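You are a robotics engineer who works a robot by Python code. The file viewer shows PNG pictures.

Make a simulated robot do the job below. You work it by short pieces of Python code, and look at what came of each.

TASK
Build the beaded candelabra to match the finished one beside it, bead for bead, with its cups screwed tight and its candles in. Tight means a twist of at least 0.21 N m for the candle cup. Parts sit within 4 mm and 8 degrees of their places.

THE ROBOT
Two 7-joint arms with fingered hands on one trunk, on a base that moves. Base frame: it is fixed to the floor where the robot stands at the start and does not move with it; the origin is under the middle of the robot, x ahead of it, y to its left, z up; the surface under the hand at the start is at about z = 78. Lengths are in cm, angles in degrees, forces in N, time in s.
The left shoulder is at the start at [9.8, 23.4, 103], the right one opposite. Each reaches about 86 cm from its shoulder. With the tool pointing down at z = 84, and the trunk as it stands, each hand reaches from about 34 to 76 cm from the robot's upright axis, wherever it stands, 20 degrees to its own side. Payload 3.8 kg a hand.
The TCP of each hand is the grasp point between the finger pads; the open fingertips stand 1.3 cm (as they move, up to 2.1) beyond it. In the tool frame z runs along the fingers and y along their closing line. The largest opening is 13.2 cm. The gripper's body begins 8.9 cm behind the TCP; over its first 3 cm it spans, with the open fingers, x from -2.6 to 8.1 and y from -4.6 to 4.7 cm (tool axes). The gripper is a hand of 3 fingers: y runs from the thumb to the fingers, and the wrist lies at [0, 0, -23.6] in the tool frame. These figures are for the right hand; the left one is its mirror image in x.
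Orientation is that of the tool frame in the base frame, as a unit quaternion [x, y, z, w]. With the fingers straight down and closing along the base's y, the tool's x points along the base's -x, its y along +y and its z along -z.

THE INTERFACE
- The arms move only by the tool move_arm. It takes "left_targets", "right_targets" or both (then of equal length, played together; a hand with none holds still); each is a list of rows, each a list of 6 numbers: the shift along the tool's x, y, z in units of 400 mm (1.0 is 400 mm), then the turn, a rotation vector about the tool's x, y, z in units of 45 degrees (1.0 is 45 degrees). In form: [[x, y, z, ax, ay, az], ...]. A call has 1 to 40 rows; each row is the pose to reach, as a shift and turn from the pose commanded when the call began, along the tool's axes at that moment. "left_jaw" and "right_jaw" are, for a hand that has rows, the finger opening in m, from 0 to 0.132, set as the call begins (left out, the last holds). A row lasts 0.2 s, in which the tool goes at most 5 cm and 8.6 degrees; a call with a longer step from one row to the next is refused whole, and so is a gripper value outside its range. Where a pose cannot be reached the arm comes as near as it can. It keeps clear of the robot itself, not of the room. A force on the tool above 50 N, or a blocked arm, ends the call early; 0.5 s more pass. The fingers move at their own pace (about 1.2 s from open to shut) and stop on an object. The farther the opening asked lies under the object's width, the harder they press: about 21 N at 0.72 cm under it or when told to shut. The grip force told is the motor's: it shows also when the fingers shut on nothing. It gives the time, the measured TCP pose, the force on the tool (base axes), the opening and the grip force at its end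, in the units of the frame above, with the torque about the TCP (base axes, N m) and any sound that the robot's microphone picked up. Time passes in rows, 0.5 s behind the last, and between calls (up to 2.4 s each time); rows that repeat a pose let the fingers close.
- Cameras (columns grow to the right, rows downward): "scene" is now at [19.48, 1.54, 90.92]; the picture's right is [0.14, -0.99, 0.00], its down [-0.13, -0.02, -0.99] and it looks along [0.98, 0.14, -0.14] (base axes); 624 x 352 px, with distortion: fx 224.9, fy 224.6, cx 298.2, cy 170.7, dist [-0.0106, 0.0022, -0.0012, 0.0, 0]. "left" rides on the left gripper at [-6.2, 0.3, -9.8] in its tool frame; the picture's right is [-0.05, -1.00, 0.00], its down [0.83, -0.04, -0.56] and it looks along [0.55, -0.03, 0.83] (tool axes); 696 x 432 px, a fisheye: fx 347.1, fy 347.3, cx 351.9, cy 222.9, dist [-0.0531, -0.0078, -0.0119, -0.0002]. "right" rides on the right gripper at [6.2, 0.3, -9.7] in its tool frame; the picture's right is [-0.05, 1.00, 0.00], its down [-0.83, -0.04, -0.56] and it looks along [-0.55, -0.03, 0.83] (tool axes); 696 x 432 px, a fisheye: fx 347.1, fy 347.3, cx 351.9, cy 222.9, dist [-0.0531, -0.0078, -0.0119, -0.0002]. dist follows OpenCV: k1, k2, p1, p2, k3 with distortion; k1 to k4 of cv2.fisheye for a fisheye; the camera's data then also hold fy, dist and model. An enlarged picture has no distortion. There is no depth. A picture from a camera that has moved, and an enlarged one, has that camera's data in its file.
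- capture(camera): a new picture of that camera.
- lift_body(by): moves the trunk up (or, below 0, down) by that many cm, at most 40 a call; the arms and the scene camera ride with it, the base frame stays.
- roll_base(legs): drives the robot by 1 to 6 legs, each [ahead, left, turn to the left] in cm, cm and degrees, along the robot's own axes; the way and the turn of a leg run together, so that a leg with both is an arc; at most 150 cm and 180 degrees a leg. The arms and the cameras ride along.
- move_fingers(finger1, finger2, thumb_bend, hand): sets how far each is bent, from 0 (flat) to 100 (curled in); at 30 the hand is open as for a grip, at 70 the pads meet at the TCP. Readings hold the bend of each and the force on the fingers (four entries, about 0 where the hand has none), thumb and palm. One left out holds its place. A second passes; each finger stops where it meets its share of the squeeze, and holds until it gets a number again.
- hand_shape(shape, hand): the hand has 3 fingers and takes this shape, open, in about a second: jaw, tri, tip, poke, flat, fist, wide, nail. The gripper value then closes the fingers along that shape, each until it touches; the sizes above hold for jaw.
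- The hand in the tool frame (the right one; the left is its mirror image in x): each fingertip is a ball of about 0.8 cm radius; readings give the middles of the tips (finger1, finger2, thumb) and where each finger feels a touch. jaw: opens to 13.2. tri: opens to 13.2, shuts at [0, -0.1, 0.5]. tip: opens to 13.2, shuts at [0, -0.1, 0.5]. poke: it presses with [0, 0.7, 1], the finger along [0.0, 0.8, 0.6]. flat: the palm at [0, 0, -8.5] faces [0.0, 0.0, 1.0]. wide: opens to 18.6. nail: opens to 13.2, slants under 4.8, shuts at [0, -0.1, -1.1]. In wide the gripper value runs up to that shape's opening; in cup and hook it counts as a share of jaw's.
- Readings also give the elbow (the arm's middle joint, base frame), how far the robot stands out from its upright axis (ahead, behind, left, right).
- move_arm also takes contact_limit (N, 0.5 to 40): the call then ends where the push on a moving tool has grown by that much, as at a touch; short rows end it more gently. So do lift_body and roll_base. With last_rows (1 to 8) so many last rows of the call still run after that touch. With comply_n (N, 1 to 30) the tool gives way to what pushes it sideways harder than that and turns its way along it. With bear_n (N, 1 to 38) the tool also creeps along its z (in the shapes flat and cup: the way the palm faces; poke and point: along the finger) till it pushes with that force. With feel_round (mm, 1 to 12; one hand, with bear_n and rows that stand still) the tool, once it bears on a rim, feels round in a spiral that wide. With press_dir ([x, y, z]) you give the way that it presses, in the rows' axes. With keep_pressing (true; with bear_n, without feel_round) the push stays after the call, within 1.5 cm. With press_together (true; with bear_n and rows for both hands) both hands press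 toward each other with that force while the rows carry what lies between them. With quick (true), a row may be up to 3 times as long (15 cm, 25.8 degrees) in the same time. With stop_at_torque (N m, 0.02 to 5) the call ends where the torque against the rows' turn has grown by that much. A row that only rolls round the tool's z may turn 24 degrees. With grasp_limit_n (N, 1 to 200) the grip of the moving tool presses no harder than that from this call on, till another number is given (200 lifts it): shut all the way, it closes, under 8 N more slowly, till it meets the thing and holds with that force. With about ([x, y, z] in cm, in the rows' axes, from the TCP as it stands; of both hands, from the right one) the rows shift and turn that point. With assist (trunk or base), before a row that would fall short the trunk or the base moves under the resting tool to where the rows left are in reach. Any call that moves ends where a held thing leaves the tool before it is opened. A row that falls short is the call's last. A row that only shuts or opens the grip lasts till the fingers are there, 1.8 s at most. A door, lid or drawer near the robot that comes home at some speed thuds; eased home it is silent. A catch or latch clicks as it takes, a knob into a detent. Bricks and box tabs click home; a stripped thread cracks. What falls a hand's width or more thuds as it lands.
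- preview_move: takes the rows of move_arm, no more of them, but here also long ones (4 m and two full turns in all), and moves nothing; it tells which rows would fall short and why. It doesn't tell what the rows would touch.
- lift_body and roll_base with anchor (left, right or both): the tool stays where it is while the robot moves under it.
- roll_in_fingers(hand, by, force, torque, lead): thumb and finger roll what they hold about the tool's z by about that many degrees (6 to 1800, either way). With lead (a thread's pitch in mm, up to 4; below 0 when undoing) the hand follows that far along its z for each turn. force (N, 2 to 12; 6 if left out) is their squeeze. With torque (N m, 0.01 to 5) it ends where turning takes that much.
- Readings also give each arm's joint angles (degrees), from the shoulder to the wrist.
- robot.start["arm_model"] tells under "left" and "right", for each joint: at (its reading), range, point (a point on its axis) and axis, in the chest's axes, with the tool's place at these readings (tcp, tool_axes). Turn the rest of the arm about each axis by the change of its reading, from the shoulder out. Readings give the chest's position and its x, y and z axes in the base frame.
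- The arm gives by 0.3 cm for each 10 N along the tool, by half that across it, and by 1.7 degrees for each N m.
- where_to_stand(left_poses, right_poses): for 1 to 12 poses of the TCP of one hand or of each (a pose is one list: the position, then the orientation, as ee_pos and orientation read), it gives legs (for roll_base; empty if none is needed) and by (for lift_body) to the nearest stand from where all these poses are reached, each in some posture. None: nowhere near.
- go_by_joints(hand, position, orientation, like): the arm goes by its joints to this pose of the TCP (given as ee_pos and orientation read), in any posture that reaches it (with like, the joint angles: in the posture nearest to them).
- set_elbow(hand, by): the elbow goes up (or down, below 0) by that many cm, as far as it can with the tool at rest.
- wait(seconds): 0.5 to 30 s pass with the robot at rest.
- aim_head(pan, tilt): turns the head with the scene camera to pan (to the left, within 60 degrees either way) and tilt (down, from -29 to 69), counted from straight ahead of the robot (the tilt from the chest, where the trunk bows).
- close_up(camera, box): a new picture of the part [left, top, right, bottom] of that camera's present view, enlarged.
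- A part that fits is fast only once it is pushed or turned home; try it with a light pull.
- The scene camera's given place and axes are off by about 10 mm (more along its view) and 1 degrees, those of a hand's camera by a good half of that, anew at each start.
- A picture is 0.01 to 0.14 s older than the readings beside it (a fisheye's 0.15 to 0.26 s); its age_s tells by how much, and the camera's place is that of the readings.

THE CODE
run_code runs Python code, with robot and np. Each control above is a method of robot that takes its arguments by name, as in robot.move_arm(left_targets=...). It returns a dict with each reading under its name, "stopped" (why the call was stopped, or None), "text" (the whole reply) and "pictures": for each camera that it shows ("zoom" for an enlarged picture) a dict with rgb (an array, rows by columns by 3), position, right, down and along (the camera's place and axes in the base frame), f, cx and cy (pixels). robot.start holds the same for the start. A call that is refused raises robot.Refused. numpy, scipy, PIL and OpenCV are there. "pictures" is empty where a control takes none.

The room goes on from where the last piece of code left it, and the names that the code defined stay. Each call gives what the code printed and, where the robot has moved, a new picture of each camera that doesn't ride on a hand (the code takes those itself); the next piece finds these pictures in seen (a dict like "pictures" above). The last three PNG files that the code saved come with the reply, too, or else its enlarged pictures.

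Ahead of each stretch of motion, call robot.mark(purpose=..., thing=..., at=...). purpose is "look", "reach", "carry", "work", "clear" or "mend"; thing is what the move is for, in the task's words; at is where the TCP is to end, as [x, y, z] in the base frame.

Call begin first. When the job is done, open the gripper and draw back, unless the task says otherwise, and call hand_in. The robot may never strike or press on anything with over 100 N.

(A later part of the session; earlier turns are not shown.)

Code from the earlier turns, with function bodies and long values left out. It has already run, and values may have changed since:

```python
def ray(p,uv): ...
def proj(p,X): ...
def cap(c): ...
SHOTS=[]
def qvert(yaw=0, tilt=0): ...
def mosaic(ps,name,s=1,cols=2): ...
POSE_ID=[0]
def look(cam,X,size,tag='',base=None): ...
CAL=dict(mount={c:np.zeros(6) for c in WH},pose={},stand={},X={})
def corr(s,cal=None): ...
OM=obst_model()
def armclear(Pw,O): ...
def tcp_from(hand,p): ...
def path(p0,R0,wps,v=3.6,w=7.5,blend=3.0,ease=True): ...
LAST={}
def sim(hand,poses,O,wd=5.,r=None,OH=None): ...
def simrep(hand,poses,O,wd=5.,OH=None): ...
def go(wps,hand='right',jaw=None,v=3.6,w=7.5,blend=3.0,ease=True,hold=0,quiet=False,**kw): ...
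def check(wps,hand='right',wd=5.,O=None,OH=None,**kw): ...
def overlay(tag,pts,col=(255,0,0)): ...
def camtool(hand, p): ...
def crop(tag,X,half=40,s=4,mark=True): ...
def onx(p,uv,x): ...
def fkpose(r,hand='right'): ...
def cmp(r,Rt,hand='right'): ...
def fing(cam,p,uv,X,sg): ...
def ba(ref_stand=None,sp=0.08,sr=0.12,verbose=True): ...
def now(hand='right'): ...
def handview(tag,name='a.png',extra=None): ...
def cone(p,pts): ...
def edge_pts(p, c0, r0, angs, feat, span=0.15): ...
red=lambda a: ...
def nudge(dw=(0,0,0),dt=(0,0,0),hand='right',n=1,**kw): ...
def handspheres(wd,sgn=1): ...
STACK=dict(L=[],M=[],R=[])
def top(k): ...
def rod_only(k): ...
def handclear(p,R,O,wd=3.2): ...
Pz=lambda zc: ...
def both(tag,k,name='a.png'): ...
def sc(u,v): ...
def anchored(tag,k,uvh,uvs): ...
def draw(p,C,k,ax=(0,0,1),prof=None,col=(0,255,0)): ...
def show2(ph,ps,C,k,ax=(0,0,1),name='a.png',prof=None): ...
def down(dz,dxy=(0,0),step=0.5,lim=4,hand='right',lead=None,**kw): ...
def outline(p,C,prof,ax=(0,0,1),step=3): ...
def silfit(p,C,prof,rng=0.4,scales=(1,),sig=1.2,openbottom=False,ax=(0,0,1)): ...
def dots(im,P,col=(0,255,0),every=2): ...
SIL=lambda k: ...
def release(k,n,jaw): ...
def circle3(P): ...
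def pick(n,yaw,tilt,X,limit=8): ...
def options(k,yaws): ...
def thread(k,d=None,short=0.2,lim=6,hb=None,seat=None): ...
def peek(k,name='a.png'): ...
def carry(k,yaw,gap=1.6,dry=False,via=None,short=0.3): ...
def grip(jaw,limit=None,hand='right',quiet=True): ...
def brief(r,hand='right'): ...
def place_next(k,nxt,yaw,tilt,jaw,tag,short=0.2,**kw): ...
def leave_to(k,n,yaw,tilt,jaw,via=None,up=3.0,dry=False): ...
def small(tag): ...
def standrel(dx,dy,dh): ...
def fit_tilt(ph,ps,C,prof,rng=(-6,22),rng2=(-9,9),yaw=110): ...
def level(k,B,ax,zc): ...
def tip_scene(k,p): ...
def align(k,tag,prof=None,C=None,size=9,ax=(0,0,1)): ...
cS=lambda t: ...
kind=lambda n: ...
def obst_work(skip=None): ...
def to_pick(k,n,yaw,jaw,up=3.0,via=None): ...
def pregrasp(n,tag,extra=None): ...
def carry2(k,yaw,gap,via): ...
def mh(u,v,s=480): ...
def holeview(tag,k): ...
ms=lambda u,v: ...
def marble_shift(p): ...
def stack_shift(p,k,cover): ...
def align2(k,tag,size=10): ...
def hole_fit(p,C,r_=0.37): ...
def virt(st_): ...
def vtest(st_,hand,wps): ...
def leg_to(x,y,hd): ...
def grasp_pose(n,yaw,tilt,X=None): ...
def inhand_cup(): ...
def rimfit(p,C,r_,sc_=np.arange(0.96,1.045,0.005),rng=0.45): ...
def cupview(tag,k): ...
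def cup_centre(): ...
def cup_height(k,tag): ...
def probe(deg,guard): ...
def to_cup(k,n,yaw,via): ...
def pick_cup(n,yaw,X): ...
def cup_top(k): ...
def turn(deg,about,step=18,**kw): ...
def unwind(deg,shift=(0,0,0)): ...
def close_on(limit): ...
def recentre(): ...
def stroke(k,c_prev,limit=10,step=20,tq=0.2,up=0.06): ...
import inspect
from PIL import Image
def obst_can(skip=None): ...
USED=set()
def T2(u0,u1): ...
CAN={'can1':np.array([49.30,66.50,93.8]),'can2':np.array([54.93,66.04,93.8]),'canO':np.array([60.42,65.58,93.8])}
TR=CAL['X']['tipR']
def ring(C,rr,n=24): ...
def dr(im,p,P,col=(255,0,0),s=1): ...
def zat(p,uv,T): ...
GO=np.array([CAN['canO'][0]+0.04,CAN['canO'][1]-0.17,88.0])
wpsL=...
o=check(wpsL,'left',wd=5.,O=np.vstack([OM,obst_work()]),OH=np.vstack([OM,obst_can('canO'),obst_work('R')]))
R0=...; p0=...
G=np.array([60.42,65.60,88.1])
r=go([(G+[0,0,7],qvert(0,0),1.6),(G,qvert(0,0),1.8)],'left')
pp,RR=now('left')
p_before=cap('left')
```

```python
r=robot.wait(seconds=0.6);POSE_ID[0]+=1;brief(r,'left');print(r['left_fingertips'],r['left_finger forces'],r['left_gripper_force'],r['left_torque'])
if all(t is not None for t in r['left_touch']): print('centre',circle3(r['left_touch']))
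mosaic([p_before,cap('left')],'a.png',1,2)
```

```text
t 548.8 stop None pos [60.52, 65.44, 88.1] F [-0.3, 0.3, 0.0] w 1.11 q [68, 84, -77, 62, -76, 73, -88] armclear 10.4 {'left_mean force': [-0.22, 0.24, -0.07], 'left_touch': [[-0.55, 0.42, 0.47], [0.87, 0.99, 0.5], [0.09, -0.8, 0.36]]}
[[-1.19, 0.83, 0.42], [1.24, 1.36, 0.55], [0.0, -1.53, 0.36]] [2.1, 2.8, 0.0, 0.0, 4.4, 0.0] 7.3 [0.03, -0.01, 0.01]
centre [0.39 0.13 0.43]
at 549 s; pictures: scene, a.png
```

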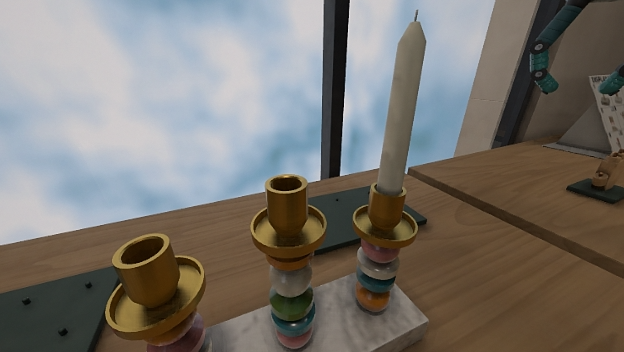

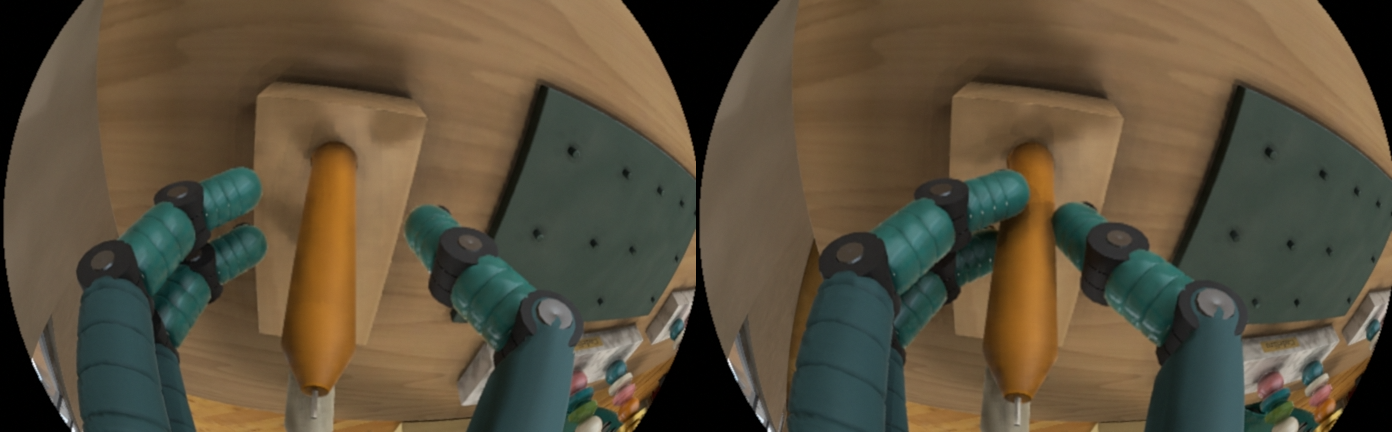

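```python
USED.add('canO');p0,R0=now('left');ZG=p0[2];TM=CAL['X']['tipM']
robot.mark(purpose='carry',thing='orange candle',at=[39.6,1.6,106])
r=go([(p0+[0,0,3.0],R0,0.7),(p0+[0,0,8],R0,2.0)],'left',blend=2)
print(r.get('left_touch'),r['left_gripper_force'],r['left_finger forces'],r['left_torque'],r['left_fingertips'])
if all(t is not None for t in r['left_touch']): cen=circle3(r['left_touch']);print('centre',cen)
pl=cap('left');Image.fromarray(pl['rgb']).save('a.png')
Rq=qvert(-60,0);H=np.array([TM[0],TM[1],110.6])-Rq.apply([cen[0],cen[1],0])
wpsL=[(np.array([59.5,60,104.]),qvert(-5,0)),(np.array([54,43,110.]),qvert(-22,0)),(np.array([48.5,TM[1]+6,112.]),qvert(-52,0)),(H,Rq,2.3)]
o=check(wpsL,'left',wd=2.,O=np.vstack([OM,obst_work('M')]),OH=np.vstack([OM,obst_can(),obst_work('M')]))
print(H);o=check(wpsL+[(H-[0,0,5],Rq)],'left',wd=5.,O=np.vstack([OM,obst_work('M')]),OH=np.vstack([OM,obst_can(),obst_work('M')]))
for x in o[-14:]: print(np.round(x[0],2),np.round(x[1],1),np.round(x[2],1),np.round(x[3]).astype(int),x[4].round(0))
```

```text
t 551.0 stop None pos [60.54, 65.7, 96.04] F [-0.6, 0.5, -0.4] w 1.12 q [75, 88, -74, 62, -76, 83, -89] armclear 12.0 {'left_touch': [[-0.61, 0.43, 0.5], [0.81, 0.86, 0.47], [0.13, -0.81, 0.36]]}
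[[-0.61, 0.43, 0.5], [0.81, 0.86, 0.47], [0.13, -0.81, 0.36]] 6.9 [2.5, 3.4, 0.1, 0.1, 5.3, 0.0] [0.03, 0.01, 0.01] [[-1.19, 0.83, 0.42], [1.24, 1.36, 0.55], [0.0, -1.53, 0.36]]
centre [0.26 0.11 0.43]
sim rows 25 err 0.00 arm 8.0 hand 3.6 q [114.  29. -67.  93. -73.  98. -49.] elbow [ 42.5  30.9 129.4]
preview: every row is in reach
[ 39.54   1.56 110.6 ]
sim rows 27 err 0.00 arm 6.9 hand 4.0 q [109.  28. -70.  97. -77.  93. -47.] elbow [ 43.3  31.1 126.8]
preview: every row is in reach
0.0 10.5 12.6 [101  68 -65 103 -72 101 -56] [ 39.  53. 128.]
0.0 10.2 13.2 [103  63 -66 102 -73 101 -55] [ 40.  51. 128.]
0.0 9.4 14.3 [105  58 -66 100 -73 101 -54] [ 41.  48. 128.]
0.0 8.7 14.9 [106  52 -66  97 -73 101 -54] [ 42.  45. 129.]
0.0 8.2 14.6 [108  47 -67  94 -73 101 -55] [ 43.  42. 129.]
0.0 8.0 14.7 [110  42 -67  90 -74 101 -56] [ 43.  39. 129.]
0.0 8.0 12.3 [111  38 -67  88 -74 101 -56] [ 43.  36. 129.]
0.0 8.1 10.5 [111  36 -67  89 -74 100 -54] [ 43.  35. 129.]
0.0 8.2 8.9 [112  34 -67  91 -73  99 -53] [ 43.  34. 129.]
0.0 8.3 7.6 [113  32 -67  92 -73  99 -51] [ 43.  33. 129.]
0.0 8.4 6.5 [113  30 -67  93 -73  98 -49] [ 43.  32. 129.]
0.0 8.0 5.7 [112  29 -68  95 -74  96 -48] [ 43.  31. 128.]
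0.0 7.2 5.5 [110  28 -69  96 -76  94 -48] [ 43.  31. 127.]
0.0 6.9 5.5 [109  28 -70  97 -77  93 -47] [ 43.  31. 127.]
at 551 s; pictures: scene, a.png
```

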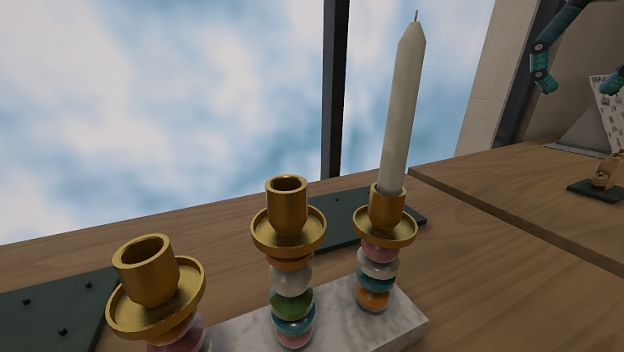

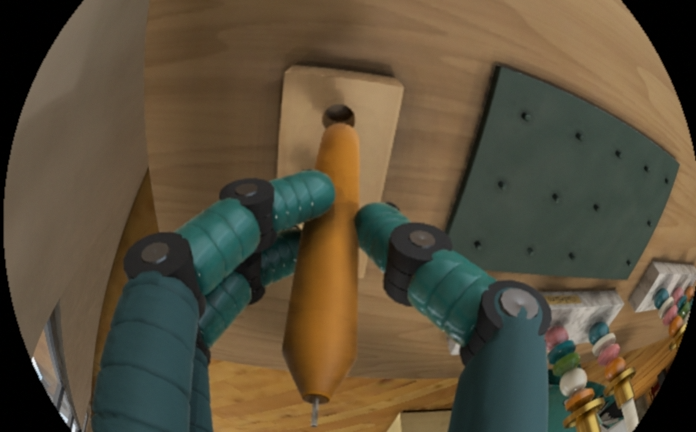

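```python
robot.mark(purpose='carry',thing='orange candle',at=H.tolist())
wpsL[-1]=(H,Rq,2.0)
r=go(wpsL,'left',blend=4.0);print(r['left_orientation'],r['left_finger forces'],r['left_fingertips'])
def hovermeas(T,ztop,foot,tag):
    pp,RR=now('left');Cc=np.r_[T[:2],ztop];r=LAST['r'];cen=circle3(r['left_touch']);F=pp+RR.apply([cen[0],cen[1],foot]);print('tcp',pp,'cen',cen,'foot',F,'foot-cup',F-Cc)
    look('scene',Cc+[0,0,1],9,tag+'s');SHOTS[-1]['skip']=True
    look('left',Cc,7,tag+'l');SHOTS[-1]['skip']=True
    look('scene',Cc+[0,0,7],22,tag+'w');SHOTS[-1]['skip']=True
    ims=[]
    for t in 'slw':
        p=cS(tag+t);im=p['rgb'].copy();dr(im,p,ring(Cc,1.48));dr(im,p,ring(F,1.0),(0,0,255));ims.append(im);print(t,im.shape,'cup',proj(p,Cc)[0].round(1),'foot',proj(p,F)[0].round(1),'ppc',round(p['f']/((Cc-p['position'])@p['along']),1))
    M=Image.new('RGB',(624+696,700));M.paste(Image.fromarray(ims[0]),(696,0));M.paste(Image.fromarray(ims[2]),(696,350));M.paste(Image.fromarray(ims[1]),(0,0));M.save('a.png')
    return F,Cc
F,Cc=hovermeas(TM,98.82,9.5,'h2')
```

```text
t 556.6 stop None pos [39.41, 1.31, 110.43] F [-0.1, 0.4, -0.4] w 1.11 q [114, 28, -67, 93, -73, 97, -48] armclear 9.0 {'left_touch': [[-0.66, 0.35, 0.49], [0.82, 0.77, 0.39], [0.16, -0.91, 0.44]]}
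[0.501, 0.866, 0.002, 0.0] [2.5, 4.1, 0.0, 0.0, 5.5, 0.0] [[-1.18, 0.66, 0.53], [1.26, 1.35, 0.41], [0.0, -1.53, 0.36]]
tcp [ 39.33   1.24 110.49] cen [0.23 0.03 0.43] foot [ 39.26   1.48 100.99] foot-cup [-0.24 -0.37  2.17]
s (350, 624, 3) cup [321.9 232.2] foot [336.4 149.1] ppc 40.7
l (696, 696, 3) cup [276.7 411.5] foot [305.  465.1] ppc 91.7
w (350, 624, 3) cup [320.9 271.9] foot [328.3 229.7] ppc 20.7
at 557 s; pictures: scene, a.png
```

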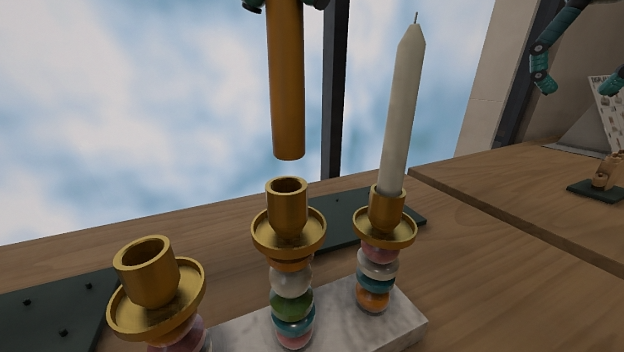

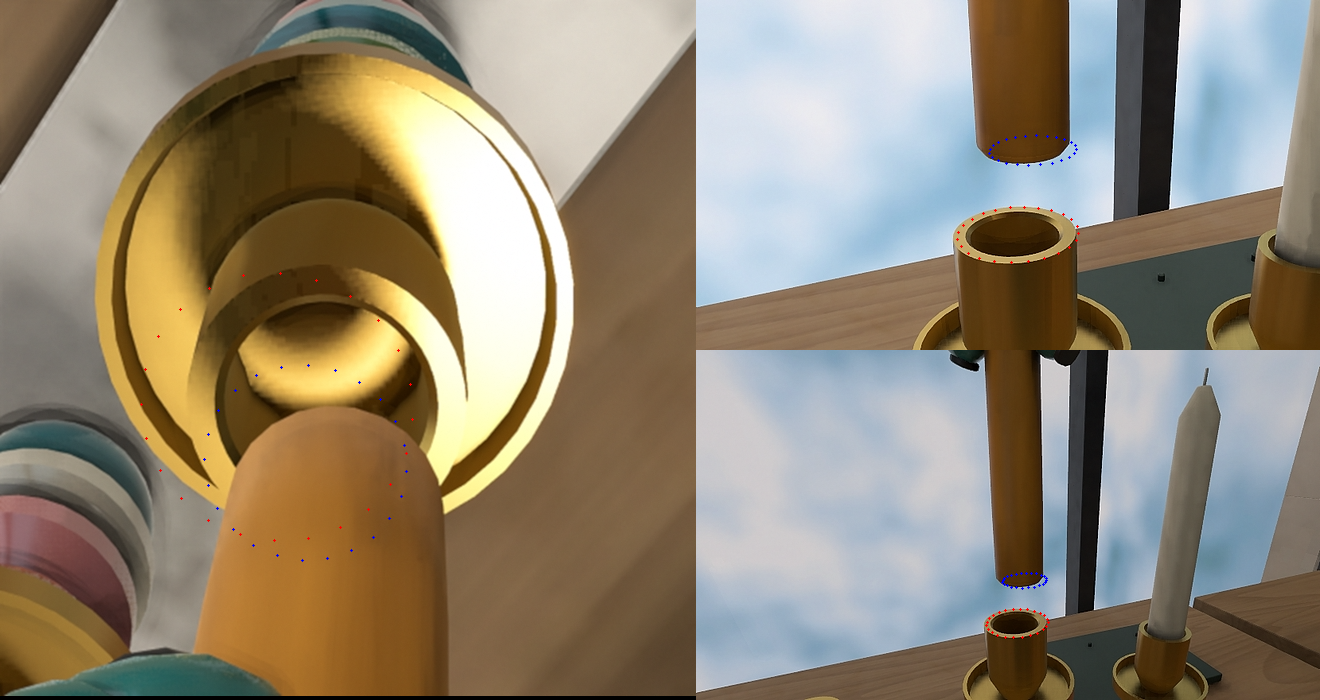

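```python
r=robot.wait(seconds=0.5);POSE_ID[0]+=1;brief(r,'left')
F,Cc=hovermeas(TM,98.82,9.5,'h3')
Image.fromarray(cap('left')['rgb']).save('b.png')
```

```text
t 557.1 stop None pos [39.41, 1.33, 110.46] F [-0.1, -0.5, 0.2] w 1.11 q [114, 28, -67, 94, -73, 97, -48] armclear 8.9 {'left_mean force': [-0.37, -0.07, -0.57], 'left_touch': [[-0.63, 0.45, 0.52], [0.84, 0.82, 0.4], [0.08, -0.93, 0.43]]}
tcp [ 39.33   1.26 110.52] cen [0.25 0.03 0.43] foot [ 39.25   1.51 101.02] foot-cup [-0.25 -0.34  2.2 ]
s (350, 624, 3) cup [321.8 232.2] foot [335.4 148.4] ppc 40.7
l (696, 696, 3) cup [277.9 412.7] foot [305.8 469.8] ppc 90.8
w (350, 624, 3) cup [320.9 271.9] foot [327.8 229.3] ppc 20.7
at 557 s; pictures: scene, a.png, b.png
```

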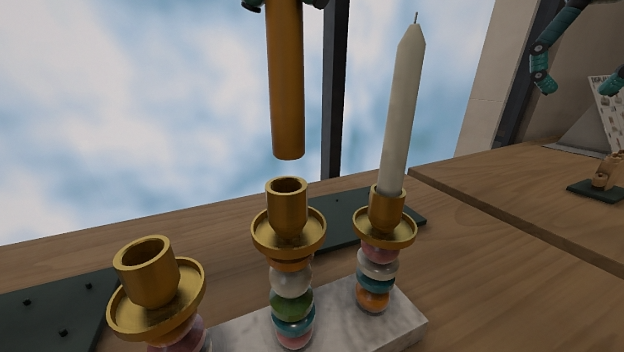

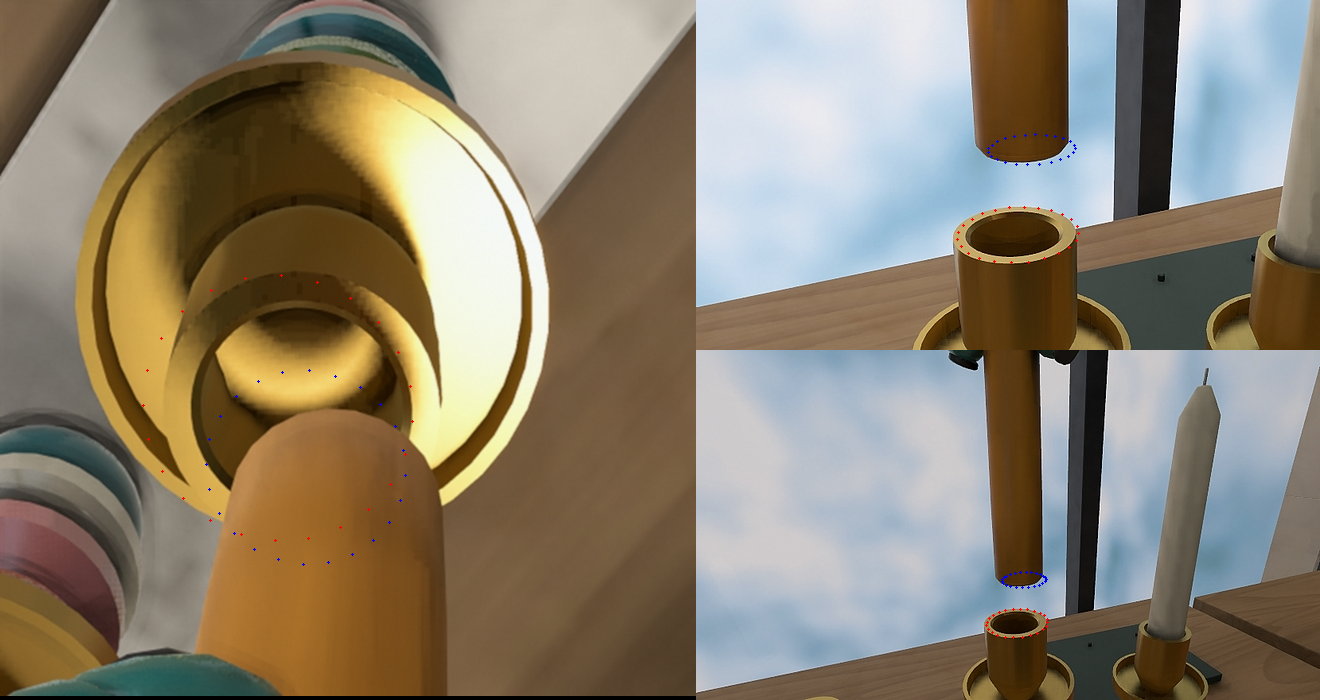

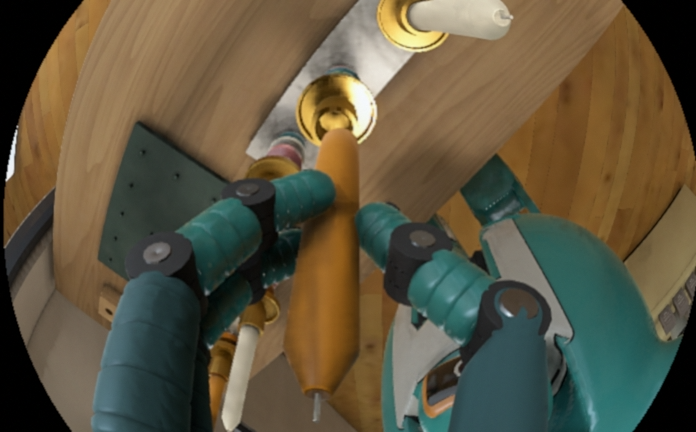

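```python
pp,RR=now('left');cen=circle3(LAST['r']['left_touch'])
Tp=pp+RR.apply([cen[0],cen[1],-5.7]);look('left',Tp,4,'h3t');SHOTS[-1]['skip']=True;p=cS('h3t');im=p['rgb'].copy();dr(im,p,ring(Tp,0.33),(0,0,255));dr(im,p,ring(Tp-[0,0,1.4],0.92),(0,0,255));print(im.shape,proj(p,Tp)[0],p['f']/((Tp-p['position'])@p['along']))
Image.fromarray(im).save('a.png')
# lean seen by the scene camera
p=cS('h3w');a=p['rgb'].astype(float);sat=a[...,0]-a[...,2]
for y in (20,60,100,140,180,215):
    xs=np.where(sat[y,270:370]>25)[0]+270;u=(xs.min()+xs.max())/2;print(y,xs.min(),xs.max(),zat(p,(u,y),TM))
```

```text
(696, 696, 3) [235.26 429.69] 158.61244571135327
20 289 338 [ 39.43   1.67 108.98]
60 291 342 [ 39.41   1.63 107.73]
100 292 343 [ 39.42   1.66 106.36]
140 295 344 [ 39.42   1.65 104.88]
180 297 344 [ 39.43   1.68 103.24]
215 300 345 [ 39.42   1.66 101.68]
at 557 s; pictures: a.png
```

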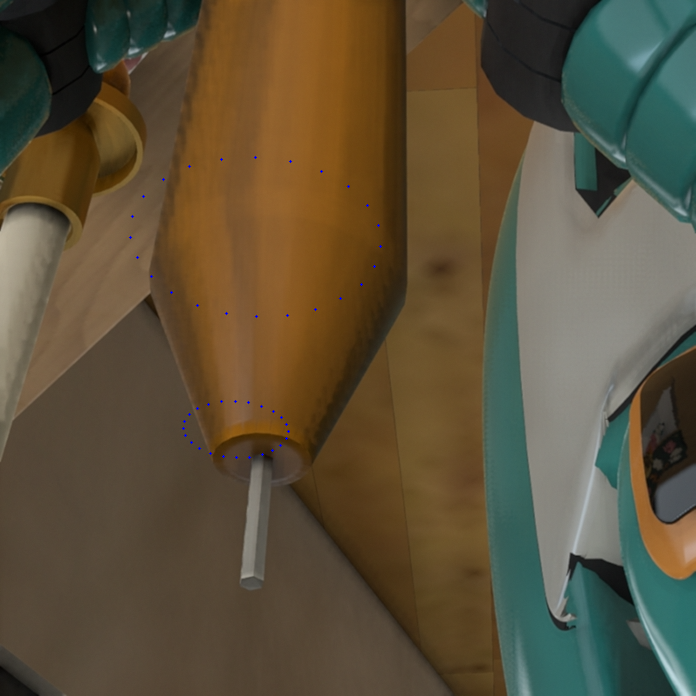

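```python
robot.mark(purpose='carry',thing='orange candle',at=[39.8,1.32,106.0])
r=down(4.9,dxy=(0.47,0.06),step=0.35,lim=3,hand='left',lead=1.2)
print(r.get('left_touch'),r['left_torque'],r['left_orientation'])
look('scene',Cc+[0,0,6],24,'i2w');SHOTS[-1]['skip']=True
look('scene',Cc+[0,0,0],9,'i2s');SHOTS[-1]['skip']=True
mosaic([cS('i2w'),cS('i2s')],'a.png',1,2)
```

```text
t 561.0 stop stopped in row 15 (left hand): the force on the tool changed by as much as was asked; the  pos [39.84, 1.59, 105.71] F [-0.3, 0.2, 0.4] w 1.1 q [111, 28, -71, 96, -76, 92, -48] armclear 7.4 {'left_touch': [[-0.63, 0.45, 0.45], [0.81, 0.83, 0.4], [0.12, -0.97, 0.43]]}
   went [ 0.51  0.33 -4.81] ff [3.0, 4.6, 0.1, 0.1, 6.6, 0.0]
[[-0.63, 0.45, 0.45], [0.81, 0.83, 0.4], [0.12, -0.97, 0.43]] [-0.01, 0.0, -0.02] [0.5, 0.866, 0.001, 0.0]
at 561 s; pictures: scene, a.png
```

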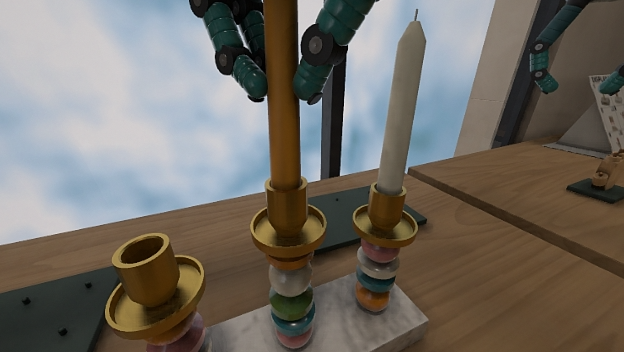

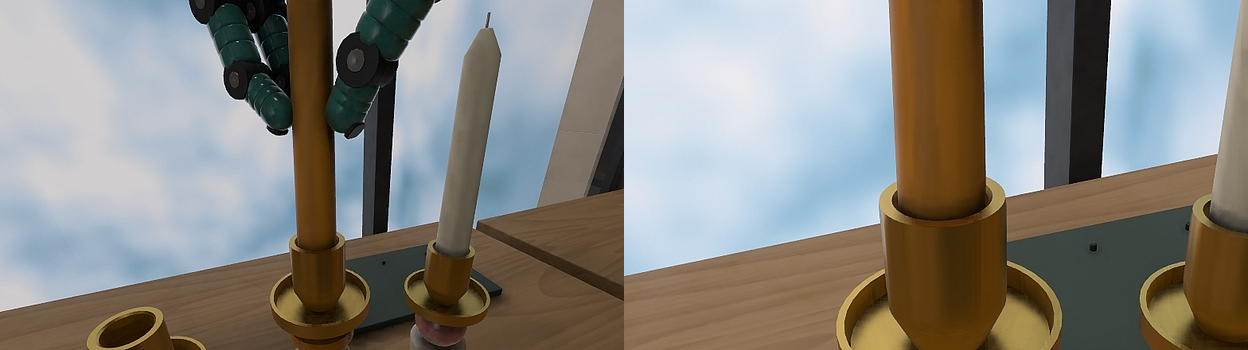

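```python
STACK['M'].append('canO');p0,R0=now('left');G2=np.array([CAN['can2'][0]-0.05,CAN['can2'][1]+0.0,88.0])
def wret(p0,R0): return [(p0+[0,0,10.5],R0,2.2),(np.array([49,9,116.5]),qvert(-48,0)),(np.array([53.5,43,110.]),qvert(-20,0)),(np.array([54.8,64,101.5]),qvert(-2,0)),(G2+[0,0,9.2],qvert(0,0),2.5)]
o=check(wret(p0,R0),'left',wd=5.,O=np.vstack([OM,obst_work()]),OH=np.vstack([OM,obst_can('can2'),obst_work('M')]))
print(np.round([q[0] for q in path(p0,R0,wret(p0,R0))[:9]],1).tolist())
if max(x[0] for x in o)<0.1 and min(x[1] for x in o)>4 and min(x[2] for x in o)>3:
    robot.mark(purpose='clear',thing='orange candle',at=(p0+[0,0,10.5]).tolist())
    r=grip(4.8,hand='left',quiet=False)
    if max(r['left_finger forces'])<0.5:
        robot.mark(purpose='reach',thing='cream candle',at=G2.tolist())
        p0,R0=now('left');r=go(wret(p0,R0),'left');print(r['left_orientation'],r['left_fingertips'])
        pp,RR=now('left');print(pp)
        look('left',CAN['can2']+[0,0,-5],12,'c2');p=corr(SHOTS[-1]);im=p['rgb'].copy();C=CAN['can2']
        for zz,rr in((81,1.05),(92.4,0.92),(93.8,0.33)): dr(im,p,ring(np.r_[C[:2],zz],rr),(0,0,255))
        Image.fromarray(im).save('a.png')
```

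```text
Traceback (most recent call last):
  File "code142", line 3, in <module>
    o=check(wret(p0,R0),'left',wd=5.,O=np.vstack([OM,obst_work()]),OH=np.vstack([OM,obst_can('can2'),obst_work('M')]))
                                                                      ~~~~~~~~~^^^^^^^^^^^^^^^^^^^^^^^^^^^^^^^^^^^^^^
ValueError: all the input array dimensions except for the concatenation axis must match exactly, but along dimension 1, the array at index 0 has size 4 and the array at index 1 has size 0
at 561 s; pictures: none, as the robot has not moved
```

```python
o=check(wret(p0,R0),'left',wd=5.,O=np.vstack([OM,obst_work()]),OH=np.vstack([OM,obst_work('M')]))
print(np.round([q[0] for q in path(p0,R0,wret(p0,R0))[:9]],1).tolist())
if max(x[0] for x in o)<0.1 and min(x[1] for x in o)>4 and min(x[2] for x in o)>3:
    robot.mark(purpose='clear',thing='orange candle',at=(p0+[0,0,10.5]).tolist())
    r=grip(4.8,hand='left',quiet=False)
    if max(r['left_finger forces'])<0.5:
        robot.mark(purpose='reach',thing='cream candle',at=G2.tolist())
        p0,R0=now('left');r=go(wret(p0,R0),'left');print(r['left_orientation'],r['left_fingertips'])
        pp,RR=now('left');print(pp)
        look('left',CAN['can2']+[0,0,-5],12,'c2');p=corr(SHOTS[-1]);im=p['rgb'].copy();C=CAN['can2']
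        for zz,rr in((81,1.05),(92.4,0.92),(93.8,0.33)): dr(im,p,ring(np.r_[C[:2],zz],rr),(0,0,255))
        Image.fromarray(im).save('a.png')
```

```text
sim rows 28 err 0.00 arm 7.6 hand 5.3 q [ 75. 100. -78.  79. -73.  79. -85.] elbow [ 25.4  65.9 125.6]
preview: every row is in reach
[[39.9, 1.5, 106.4], [39.9, 1.5, 108.0], [39.9, 1.5, 110.2], [39.9, 1.5, 112.4], [39.9, 1.6, 114.5], [40.9, 2.4, 115.9], [43.3, 4.3, 116.4], [46.0, 6.6, 116.4], [48.3, 9.1, 116.3]]
t 562.5 stop None pos [39.85, 1.59, 105.68] F [-1.2, -0.7, 1.0] w 4.75 q [111, 28, -71, 96, -76, 92, -48] armclear 7.4 {'left_mean force': [0.01, 0.18, 0.54]}
tips [[-1.21, 3.12, 0.49], [1.22, 3.12, 0.46], [-0.04, -3.29, 0.38]] ff [0.1, 0.1, 0.0, 0.0, 0.1, 0.0]
t 568.4 stop None pos [54.95, 66.08, 97.2] F [-0.2, -0.3, -0.5] w 4.79 q [78, 101, -81, 79, -73, 79, -85] armclear 15.4 
[0.001, 1.0, -0.001, -0.001] [[-1.21, 3.12, 0.49], [1.2, 3.16, 0.53], [-0.04, -3.29, 0.38]]
[55.01 66.05 97.22]
at 568 s; pictures: scene, a.png
```

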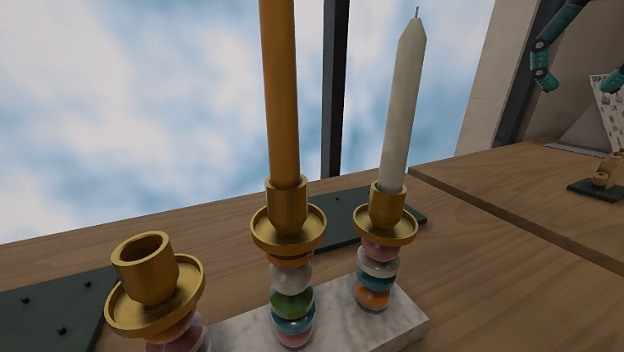

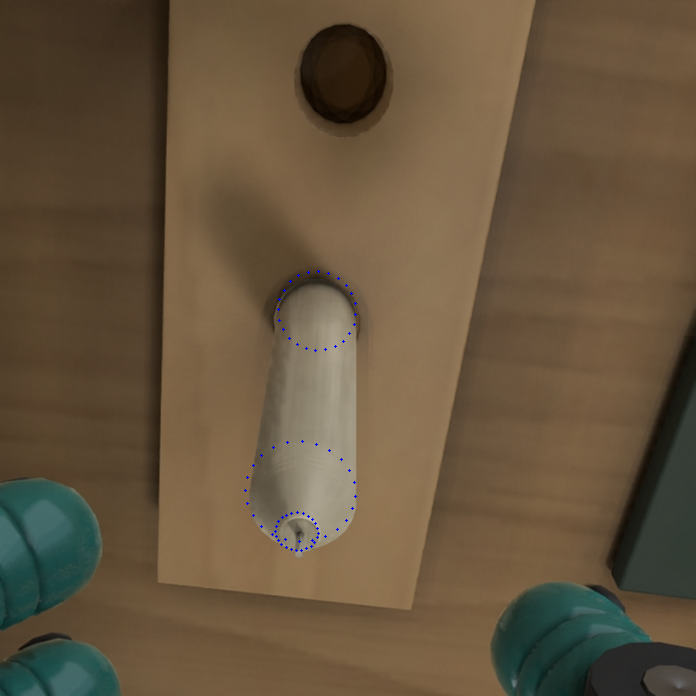

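```python
G=np.array([54.80,65.94,88.1])
robot.mark(purpose='reach',thing='cream candle',at=G.tolist())
r=go([(G+[0,0,7],qvert(0,0),1.6),(G,qvert(0,0),1.8)],'left')
pp,RR=now('left');print(pp)
p_before=cap('left')
if np.linalg.norm(pp[:2]-G[:2])<0.3 and np.linalg.norm(r['left_force'])<2.5:
    r=grip(0,limit=10,hand='left',quiet=False);print(r.get('left_touch'),r['left_torque'],r['left_gripper_force'])
    if all(t is not None for t in r['left_touch']): print('centre',circle3(r['left_touch']))
mosaic([p_before,cap('left')],'a.png',1,2)
```

```text
t 570.3 stop None pos [54.69, 65.96, 88.17] F [-0.4, -0.3, -0.5] w 4.79 q [69, 96, -84, 79, -73, 66, -85] armclear 14.0 
[54.69 65.93 88.29]
t 572.2 stop None pos [54.7, 65.98, 88.17] F [0.2, -0.1, 0.4] w 1.04 q [69, 96, -84, 79, -73, 66, -84] armclear 14.0 {'left_mean force': [-0.07, -0.05, 0.08], 'left_touch': [[-0.7, 1.19, 0.53], [0.74, 1.01, 0.52], [0.04, -0.48, 0.47]]}
tips [[-1.17, 1.59, 0.54], [1.23, 1.48, 0.5], [0.01, -1.21, 0.35]] ff [2.8, 2.4, 0.0, 0.0, 5.4, 0.0]
[[-0.7, 1.19, 0.53], [0.74, 1.01, 0.52], [0.04, -0.48, 0.47]] [-0.02, -0.02, -0.02] 7.2
centre [-0.06  0.48  0.5 ]
at 572 s; pictures: scene, a.png
```

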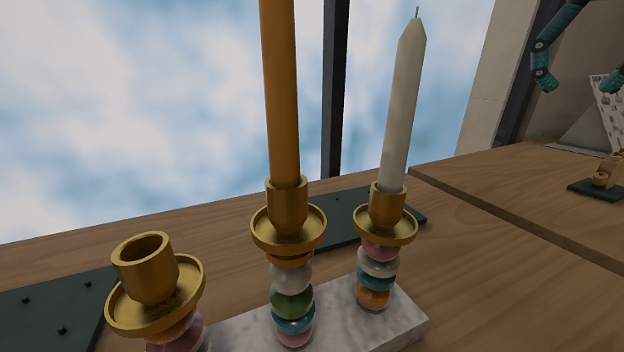

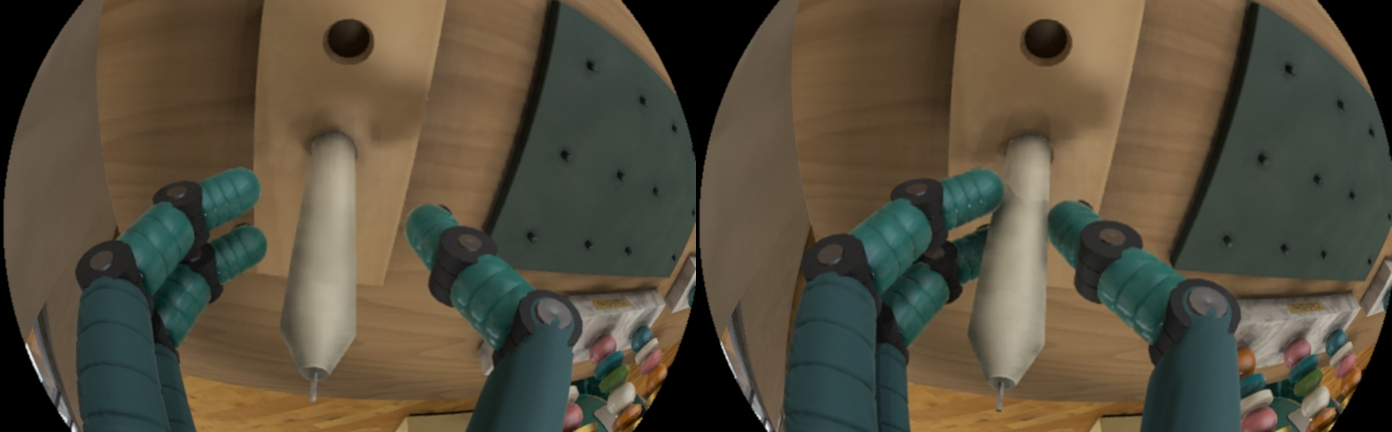

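```python
USED.add('can2');TL=CAL['X']['tipL'];p0,R0=now('left');cen=circle3(LAST['r']['left_touch'])
def wcar(yaw):
    Rq=qvert(yaw,0);H=np.array([TL[0],TL[1],107.9])-Rq.apply([cen[0],cen[1],0])
    return [(p0+[0,0,3.0],R0,0.7),(p0+[0,0,9],R0,2.2),(np.array([54.5,60,104.]),qvert(-5,0)),(np.array([52,43,109.]),qvert(-18,0)),(np.array([47,TL[1]+6,110.]),qvert(yaw+4,0)),(H,Rq,2.0)],H,Rq
for yaw in(-25,-35,-45):
    wp,H,Rq=wcar(yaw);print(yaw,H)
    o=check(wp+[(H-[0,0,4.6],Rq)],'left',wd=5.,O=np.vstack([OM,obst_work('L')]),OH=np.vstack([OM,obst_work('L')]))
    print([ (round(x[1],1),round(x[2],1)) for x in o[-12:]])
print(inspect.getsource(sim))
Image.fromarray(np.zeros((8,8,3),np.uint8)).save('a.png')
```

```text
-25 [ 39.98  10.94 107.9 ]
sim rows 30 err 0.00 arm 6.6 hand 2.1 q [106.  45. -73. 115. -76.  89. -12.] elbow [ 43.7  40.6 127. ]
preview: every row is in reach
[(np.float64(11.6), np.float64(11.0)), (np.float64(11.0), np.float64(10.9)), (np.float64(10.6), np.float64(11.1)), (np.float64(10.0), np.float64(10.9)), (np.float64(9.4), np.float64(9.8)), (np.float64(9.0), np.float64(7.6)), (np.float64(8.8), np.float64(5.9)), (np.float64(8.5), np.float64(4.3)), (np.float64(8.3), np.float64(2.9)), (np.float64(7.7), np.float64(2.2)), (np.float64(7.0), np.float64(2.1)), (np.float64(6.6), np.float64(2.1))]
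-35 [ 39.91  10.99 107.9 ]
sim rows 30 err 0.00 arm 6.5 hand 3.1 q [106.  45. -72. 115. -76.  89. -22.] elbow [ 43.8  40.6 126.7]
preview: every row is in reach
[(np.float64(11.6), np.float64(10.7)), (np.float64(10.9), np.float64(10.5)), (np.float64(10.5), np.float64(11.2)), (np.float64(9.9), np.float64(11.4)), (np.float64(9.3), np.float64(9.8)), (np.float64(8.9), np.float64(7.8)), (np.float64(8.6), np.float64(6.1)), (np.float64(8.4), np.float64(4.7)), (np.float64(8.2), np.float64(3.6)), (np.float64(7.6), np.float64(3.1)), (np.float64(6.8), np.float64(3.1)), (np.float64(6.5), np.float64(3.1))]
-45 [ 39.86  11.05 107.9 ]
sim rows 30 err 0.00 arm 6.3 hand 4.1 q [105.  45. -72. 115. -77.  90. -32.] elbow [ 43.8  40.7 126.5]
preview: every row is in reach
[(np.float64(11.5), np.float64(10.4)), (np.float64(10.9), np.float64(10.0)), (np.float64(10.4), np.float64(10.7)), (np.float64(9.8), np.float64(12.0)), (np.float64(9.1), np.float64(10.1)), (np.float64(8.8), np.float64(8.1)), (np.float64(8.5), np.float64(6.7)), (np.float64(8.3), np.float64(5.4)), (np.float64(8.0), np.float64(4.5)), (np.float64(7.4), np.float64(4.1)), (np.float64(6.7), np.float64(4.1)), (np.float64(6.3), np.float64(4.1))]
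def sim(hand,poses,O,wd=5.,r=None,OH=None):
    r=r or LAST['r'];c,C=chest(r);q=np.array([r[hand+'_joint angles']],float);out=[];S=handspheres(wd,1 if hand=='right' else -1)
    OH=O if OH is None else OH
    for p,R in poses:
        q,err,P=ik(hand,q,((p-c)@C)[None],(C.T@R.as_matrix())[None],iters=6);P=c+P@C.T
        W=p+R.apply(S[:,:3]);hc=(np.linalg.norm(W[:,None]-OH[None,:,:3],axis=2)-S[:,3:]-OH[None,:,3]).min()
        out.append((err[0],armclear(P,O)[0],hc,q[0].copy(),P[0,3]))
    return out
at 572 s; pictures: scene, a.png
```

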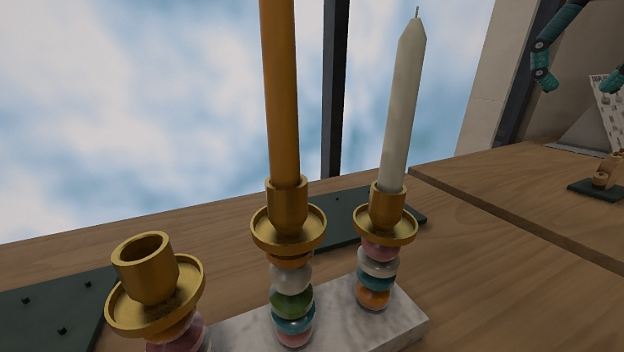

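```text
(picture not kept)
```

```python
wp,H,Rq=wcar(-42);wp=wp[:-1]+[(H+[0.3,0.3,2.0],Rq,2.5),(H,Rq,1.0)]
robot.mark(purpose='carry',thing='cream candle',at=H.tolist())
r=go(wp,'left',blend=2.5);print(r['left_orientation'],r['left_finger forces'],r['left_fingertips'])
F,Cc=hovermeas(TL,96.28,9.6,'h4')
```

```text
t 578.7 stop None pos [39.62, 11.0, 107.69] F [0.6, 0.4, -0.3] w 0.96 q [109, 46, -70, 112, -71, 92, -30] armclear 8.4 {'left_touch': [[-0.71, 1.22, 0.46], [0.69, 0.99, 0.54], [-0.08, -0.44, 0.45]]}
[0.359, 0.933, 0.001, 0.001] [4.0, 3.3, 0.0, 0.0, 6.6, 0.1] [[-1.17, 1.59, 0.54], [1.16, 1.4, 0.54], [0.01, -1.21, 0.35]]
tcp [ 39.71  10.95 107.73] cen [-0.11  0.5   0.48] foot [40.16 11.26 98.13] foot-cup [-0.08 -0.09  1.85]
s (350, 624, 3) cup [304.4 262.2] foot [279.4 187.7] ppc 49.9
l (696, 696, 3) cup [280.2 414.9] foot [281.7 471.3] ppc 90.7
w (350, 624, 3) cup [212.4 303.6] foot [202.6 274.1] ppc 19.7
at 579 s; pictures: scene, a.png
```

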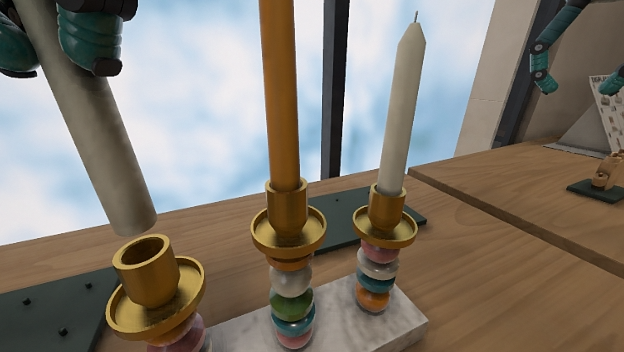

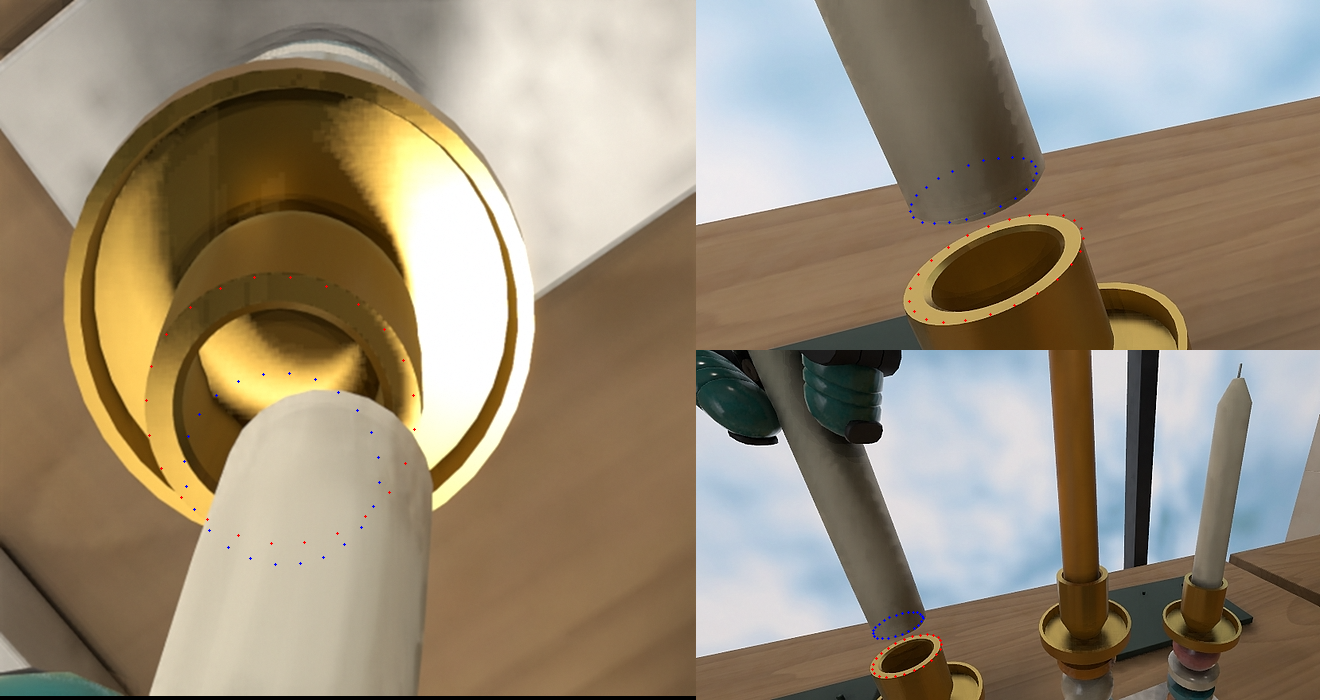

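```python
robot.mark(purpose='carry',thing='cream candle',at=[40.15,11.25,103.4])
r=down(4.6,dxy=(0.48,0.26),step=0.35,lim=3,hand='left',lead=1.05)
print(r.get('left_touch'),r['left_torque'],r['left_orientation'])
look('scene',Cc+[0,0,0],9,'i3s');SHOTS[-1]['skip']=True
mosaic([cS('i3s'),cap('left')],'a.png',1,2)
```

```text
t 582.3 stop stopped in row 14 (left hand): the force on the tool changed by as much as was asked; the  pos [40.05, 11.27, 103.44] F [0.7, 0.1, -0.6] w 1.0 q [106, 45, -74, 115, -76, 88, -30] armclear 7.0 {'left_touch': [[-0.76, 1.19, 0.53], [0.67, 1.05, 0.56], [0.05, -0.54, 0.48]]}
   went [ 0.34  0.32 -4.29] ff [4.5, 4.1, 0.0, 0.0, 7.7, 0.1]
[[-0.76, 1.19, 0.53], [0.67, 1.05, 0.56], [0.05, -0.54, 0.48]] [0.03, 0.0, 0.0] [0.359, 0.933, 0.001, 0.001]
at 582 s; pictures: scene, a.png
```

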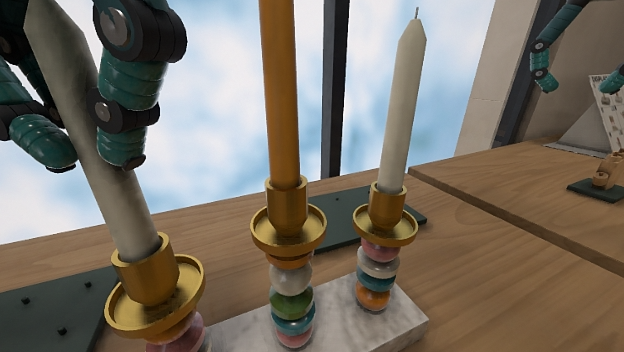

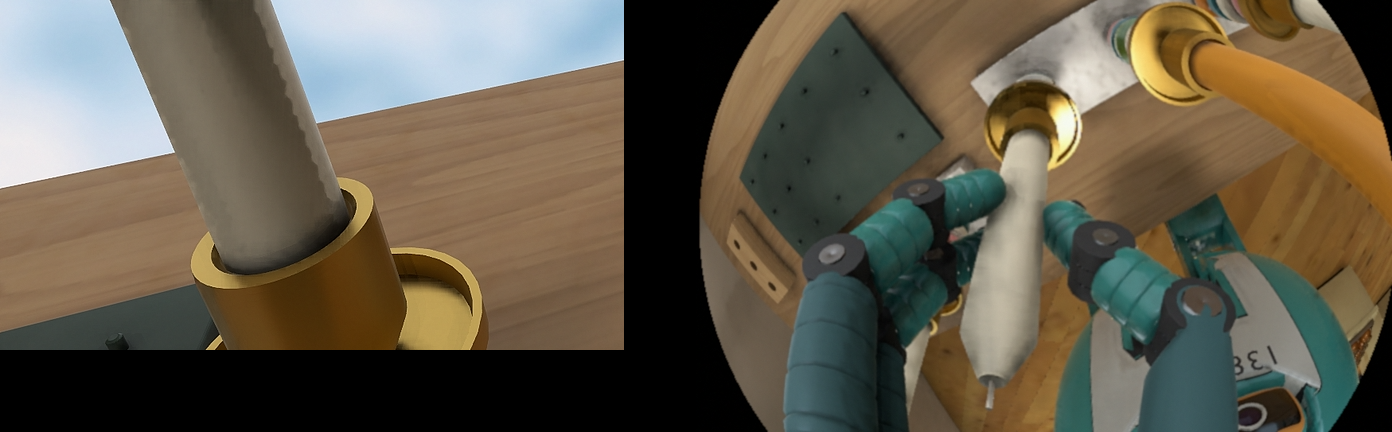

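```python
STACK['L'].append('can2');p0,R0=now('left');E=np.array([59,23,113.])
def wout(p0,R0): return [(p0+[0,0,10.5],R0,2.2),(np.array([48,16.5,115]),qvert(-30,0)),(E,qvert(-5,-15))]
o=check(wout(p0,R0),'left',wd=5.,O=np.vstack([OM,obst_work()]),OH=np.vstack([OM,obst_work('L')]))
print(np.round([q[0] for q in path(p0,R0,wout(p0,R0))[:9]],1).tolist())
if max(x[0] for x in o)<0.1 and min(x[1] for x in o)>4 and min(x[2] for x in o)>3:
    robot.mark(purpose='clear',thing='cream candle',at=E.tolist())
    r=grip(4.6,hand='left',quiet=False)
    if max(r['left_finger forces'])<0.5:
        p0,R0=now('left');r=go(wout(p0,R0),'left')
        robot.mark(purpose='look',thing='beaded candelabra',at=E.tolist())
        r=robot.aim_head(pan=-12,tilt=12);POSE_ID[0]+=1;brief(r,'left')
        Image.fromarray(cap('left')['rgb']).save('a.png')
```

```text
sim rows 14 err 0.00 arm 7.2 hand 3.8 q [110.  47. -77.  59. -66. 112. -46.] elbow [ 42.9  41.4 129.3]
preview: every row is in reach
[[40.1, 11.3, 104.0], [40.1, 11.3, 105.4], [40.1, 11.3, 107.5], [40.1, 11.3, 109.6], [40.1, 11.3, 111.7], [40.8, 11.7, 113.4], [42.7, 13.0, 114.3], [45.6, 14.9, 114.7], [48.3, 16.7, 114.7]]
t 583.6 stop None pos [40.04, 11.26, 103.45] F [0.0, 0.2, -0.3] w 4.62 q [106, 45, -74, 115, -76, 88, -30] armclear 7.0 {'left_mean force': [-0.04, -0.07, -0.02]}
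tips [[-1.16, 3.1, 0.58], [1.13, 3.11, 0.52], [-0.02, -3.17, 0.4]] ff [0.0, 0.0, 0.1, 0.0, 0.1, 0.0]
t 586.9 stop None pos [59.01, 23.03, 112.76] F [-0.3, 0.4, -0.2] w 4.62 q [113, 48, -84, 58, -62, 109, -48] armclear 9.2 
t 588.0 stop None pos [59.0, 22.98, 112.79] F [0.1, -0.2, -0.5] w 4.62 q [113, 48, -84, 59, -62, 109, -47] armclear 9.2
at 588 s; pictures: scene, a.png
```

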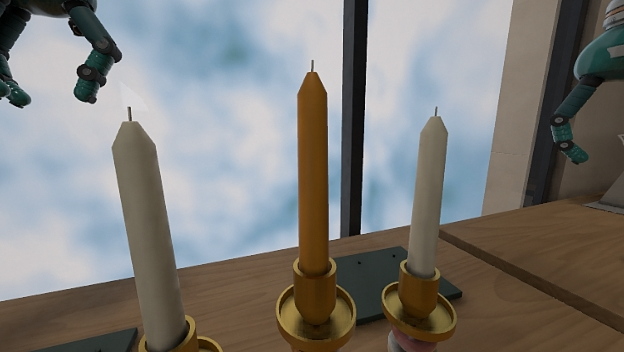

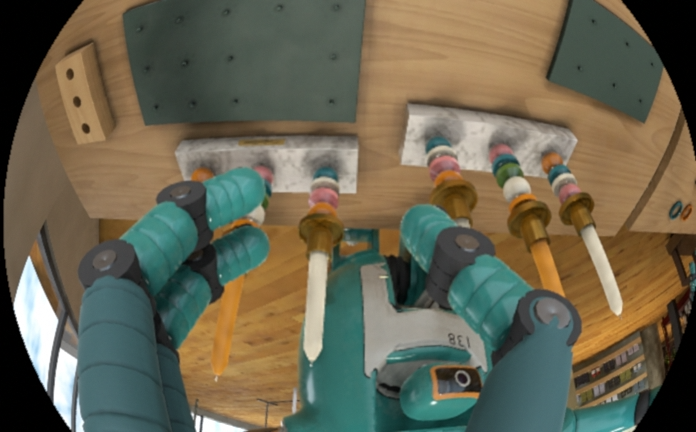

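```python
ims=[]
for k,zt,zc in(('L',109.1,96.28),('M',111.6,98.82),('R',109.0,96.2)):
    T=CAL['X']['tip'+k];look('scene',np.r_[T[:2],zt-0.5],5,'f'+k);SHOTS[-1]['skip']=True;p=corr(SHOTS[-1]);im=p['rgb'].copy()
    dr(im,p,ring(np.r_[T[:2],zc+12.8],0.33));dr(im,p,ring(np.r_[T[:2],zc+11.4],0.92));ims.append(im)
mosaic(ims,'a.png',0.75,3)
za=look('left',np.array([39.5,1.85,90]),34,'fw');SHOTS[-1]['skip']=True;a=corr(SHOTS[-1])['rgb'][::-1,::-1]
zb=look('left',np.array([35.85,36.65,90]),34,'fm');SHOTS[-1]['skip']=True;b=corr(SHOTS[-1])['rgb'][::-1,::-1]
mosaic([np.ascontiguousarray(a),np.ascontiguousarray(b)],'b.png',1,2)
```

```text
at 588 s; pictures: a.png, b.png
```

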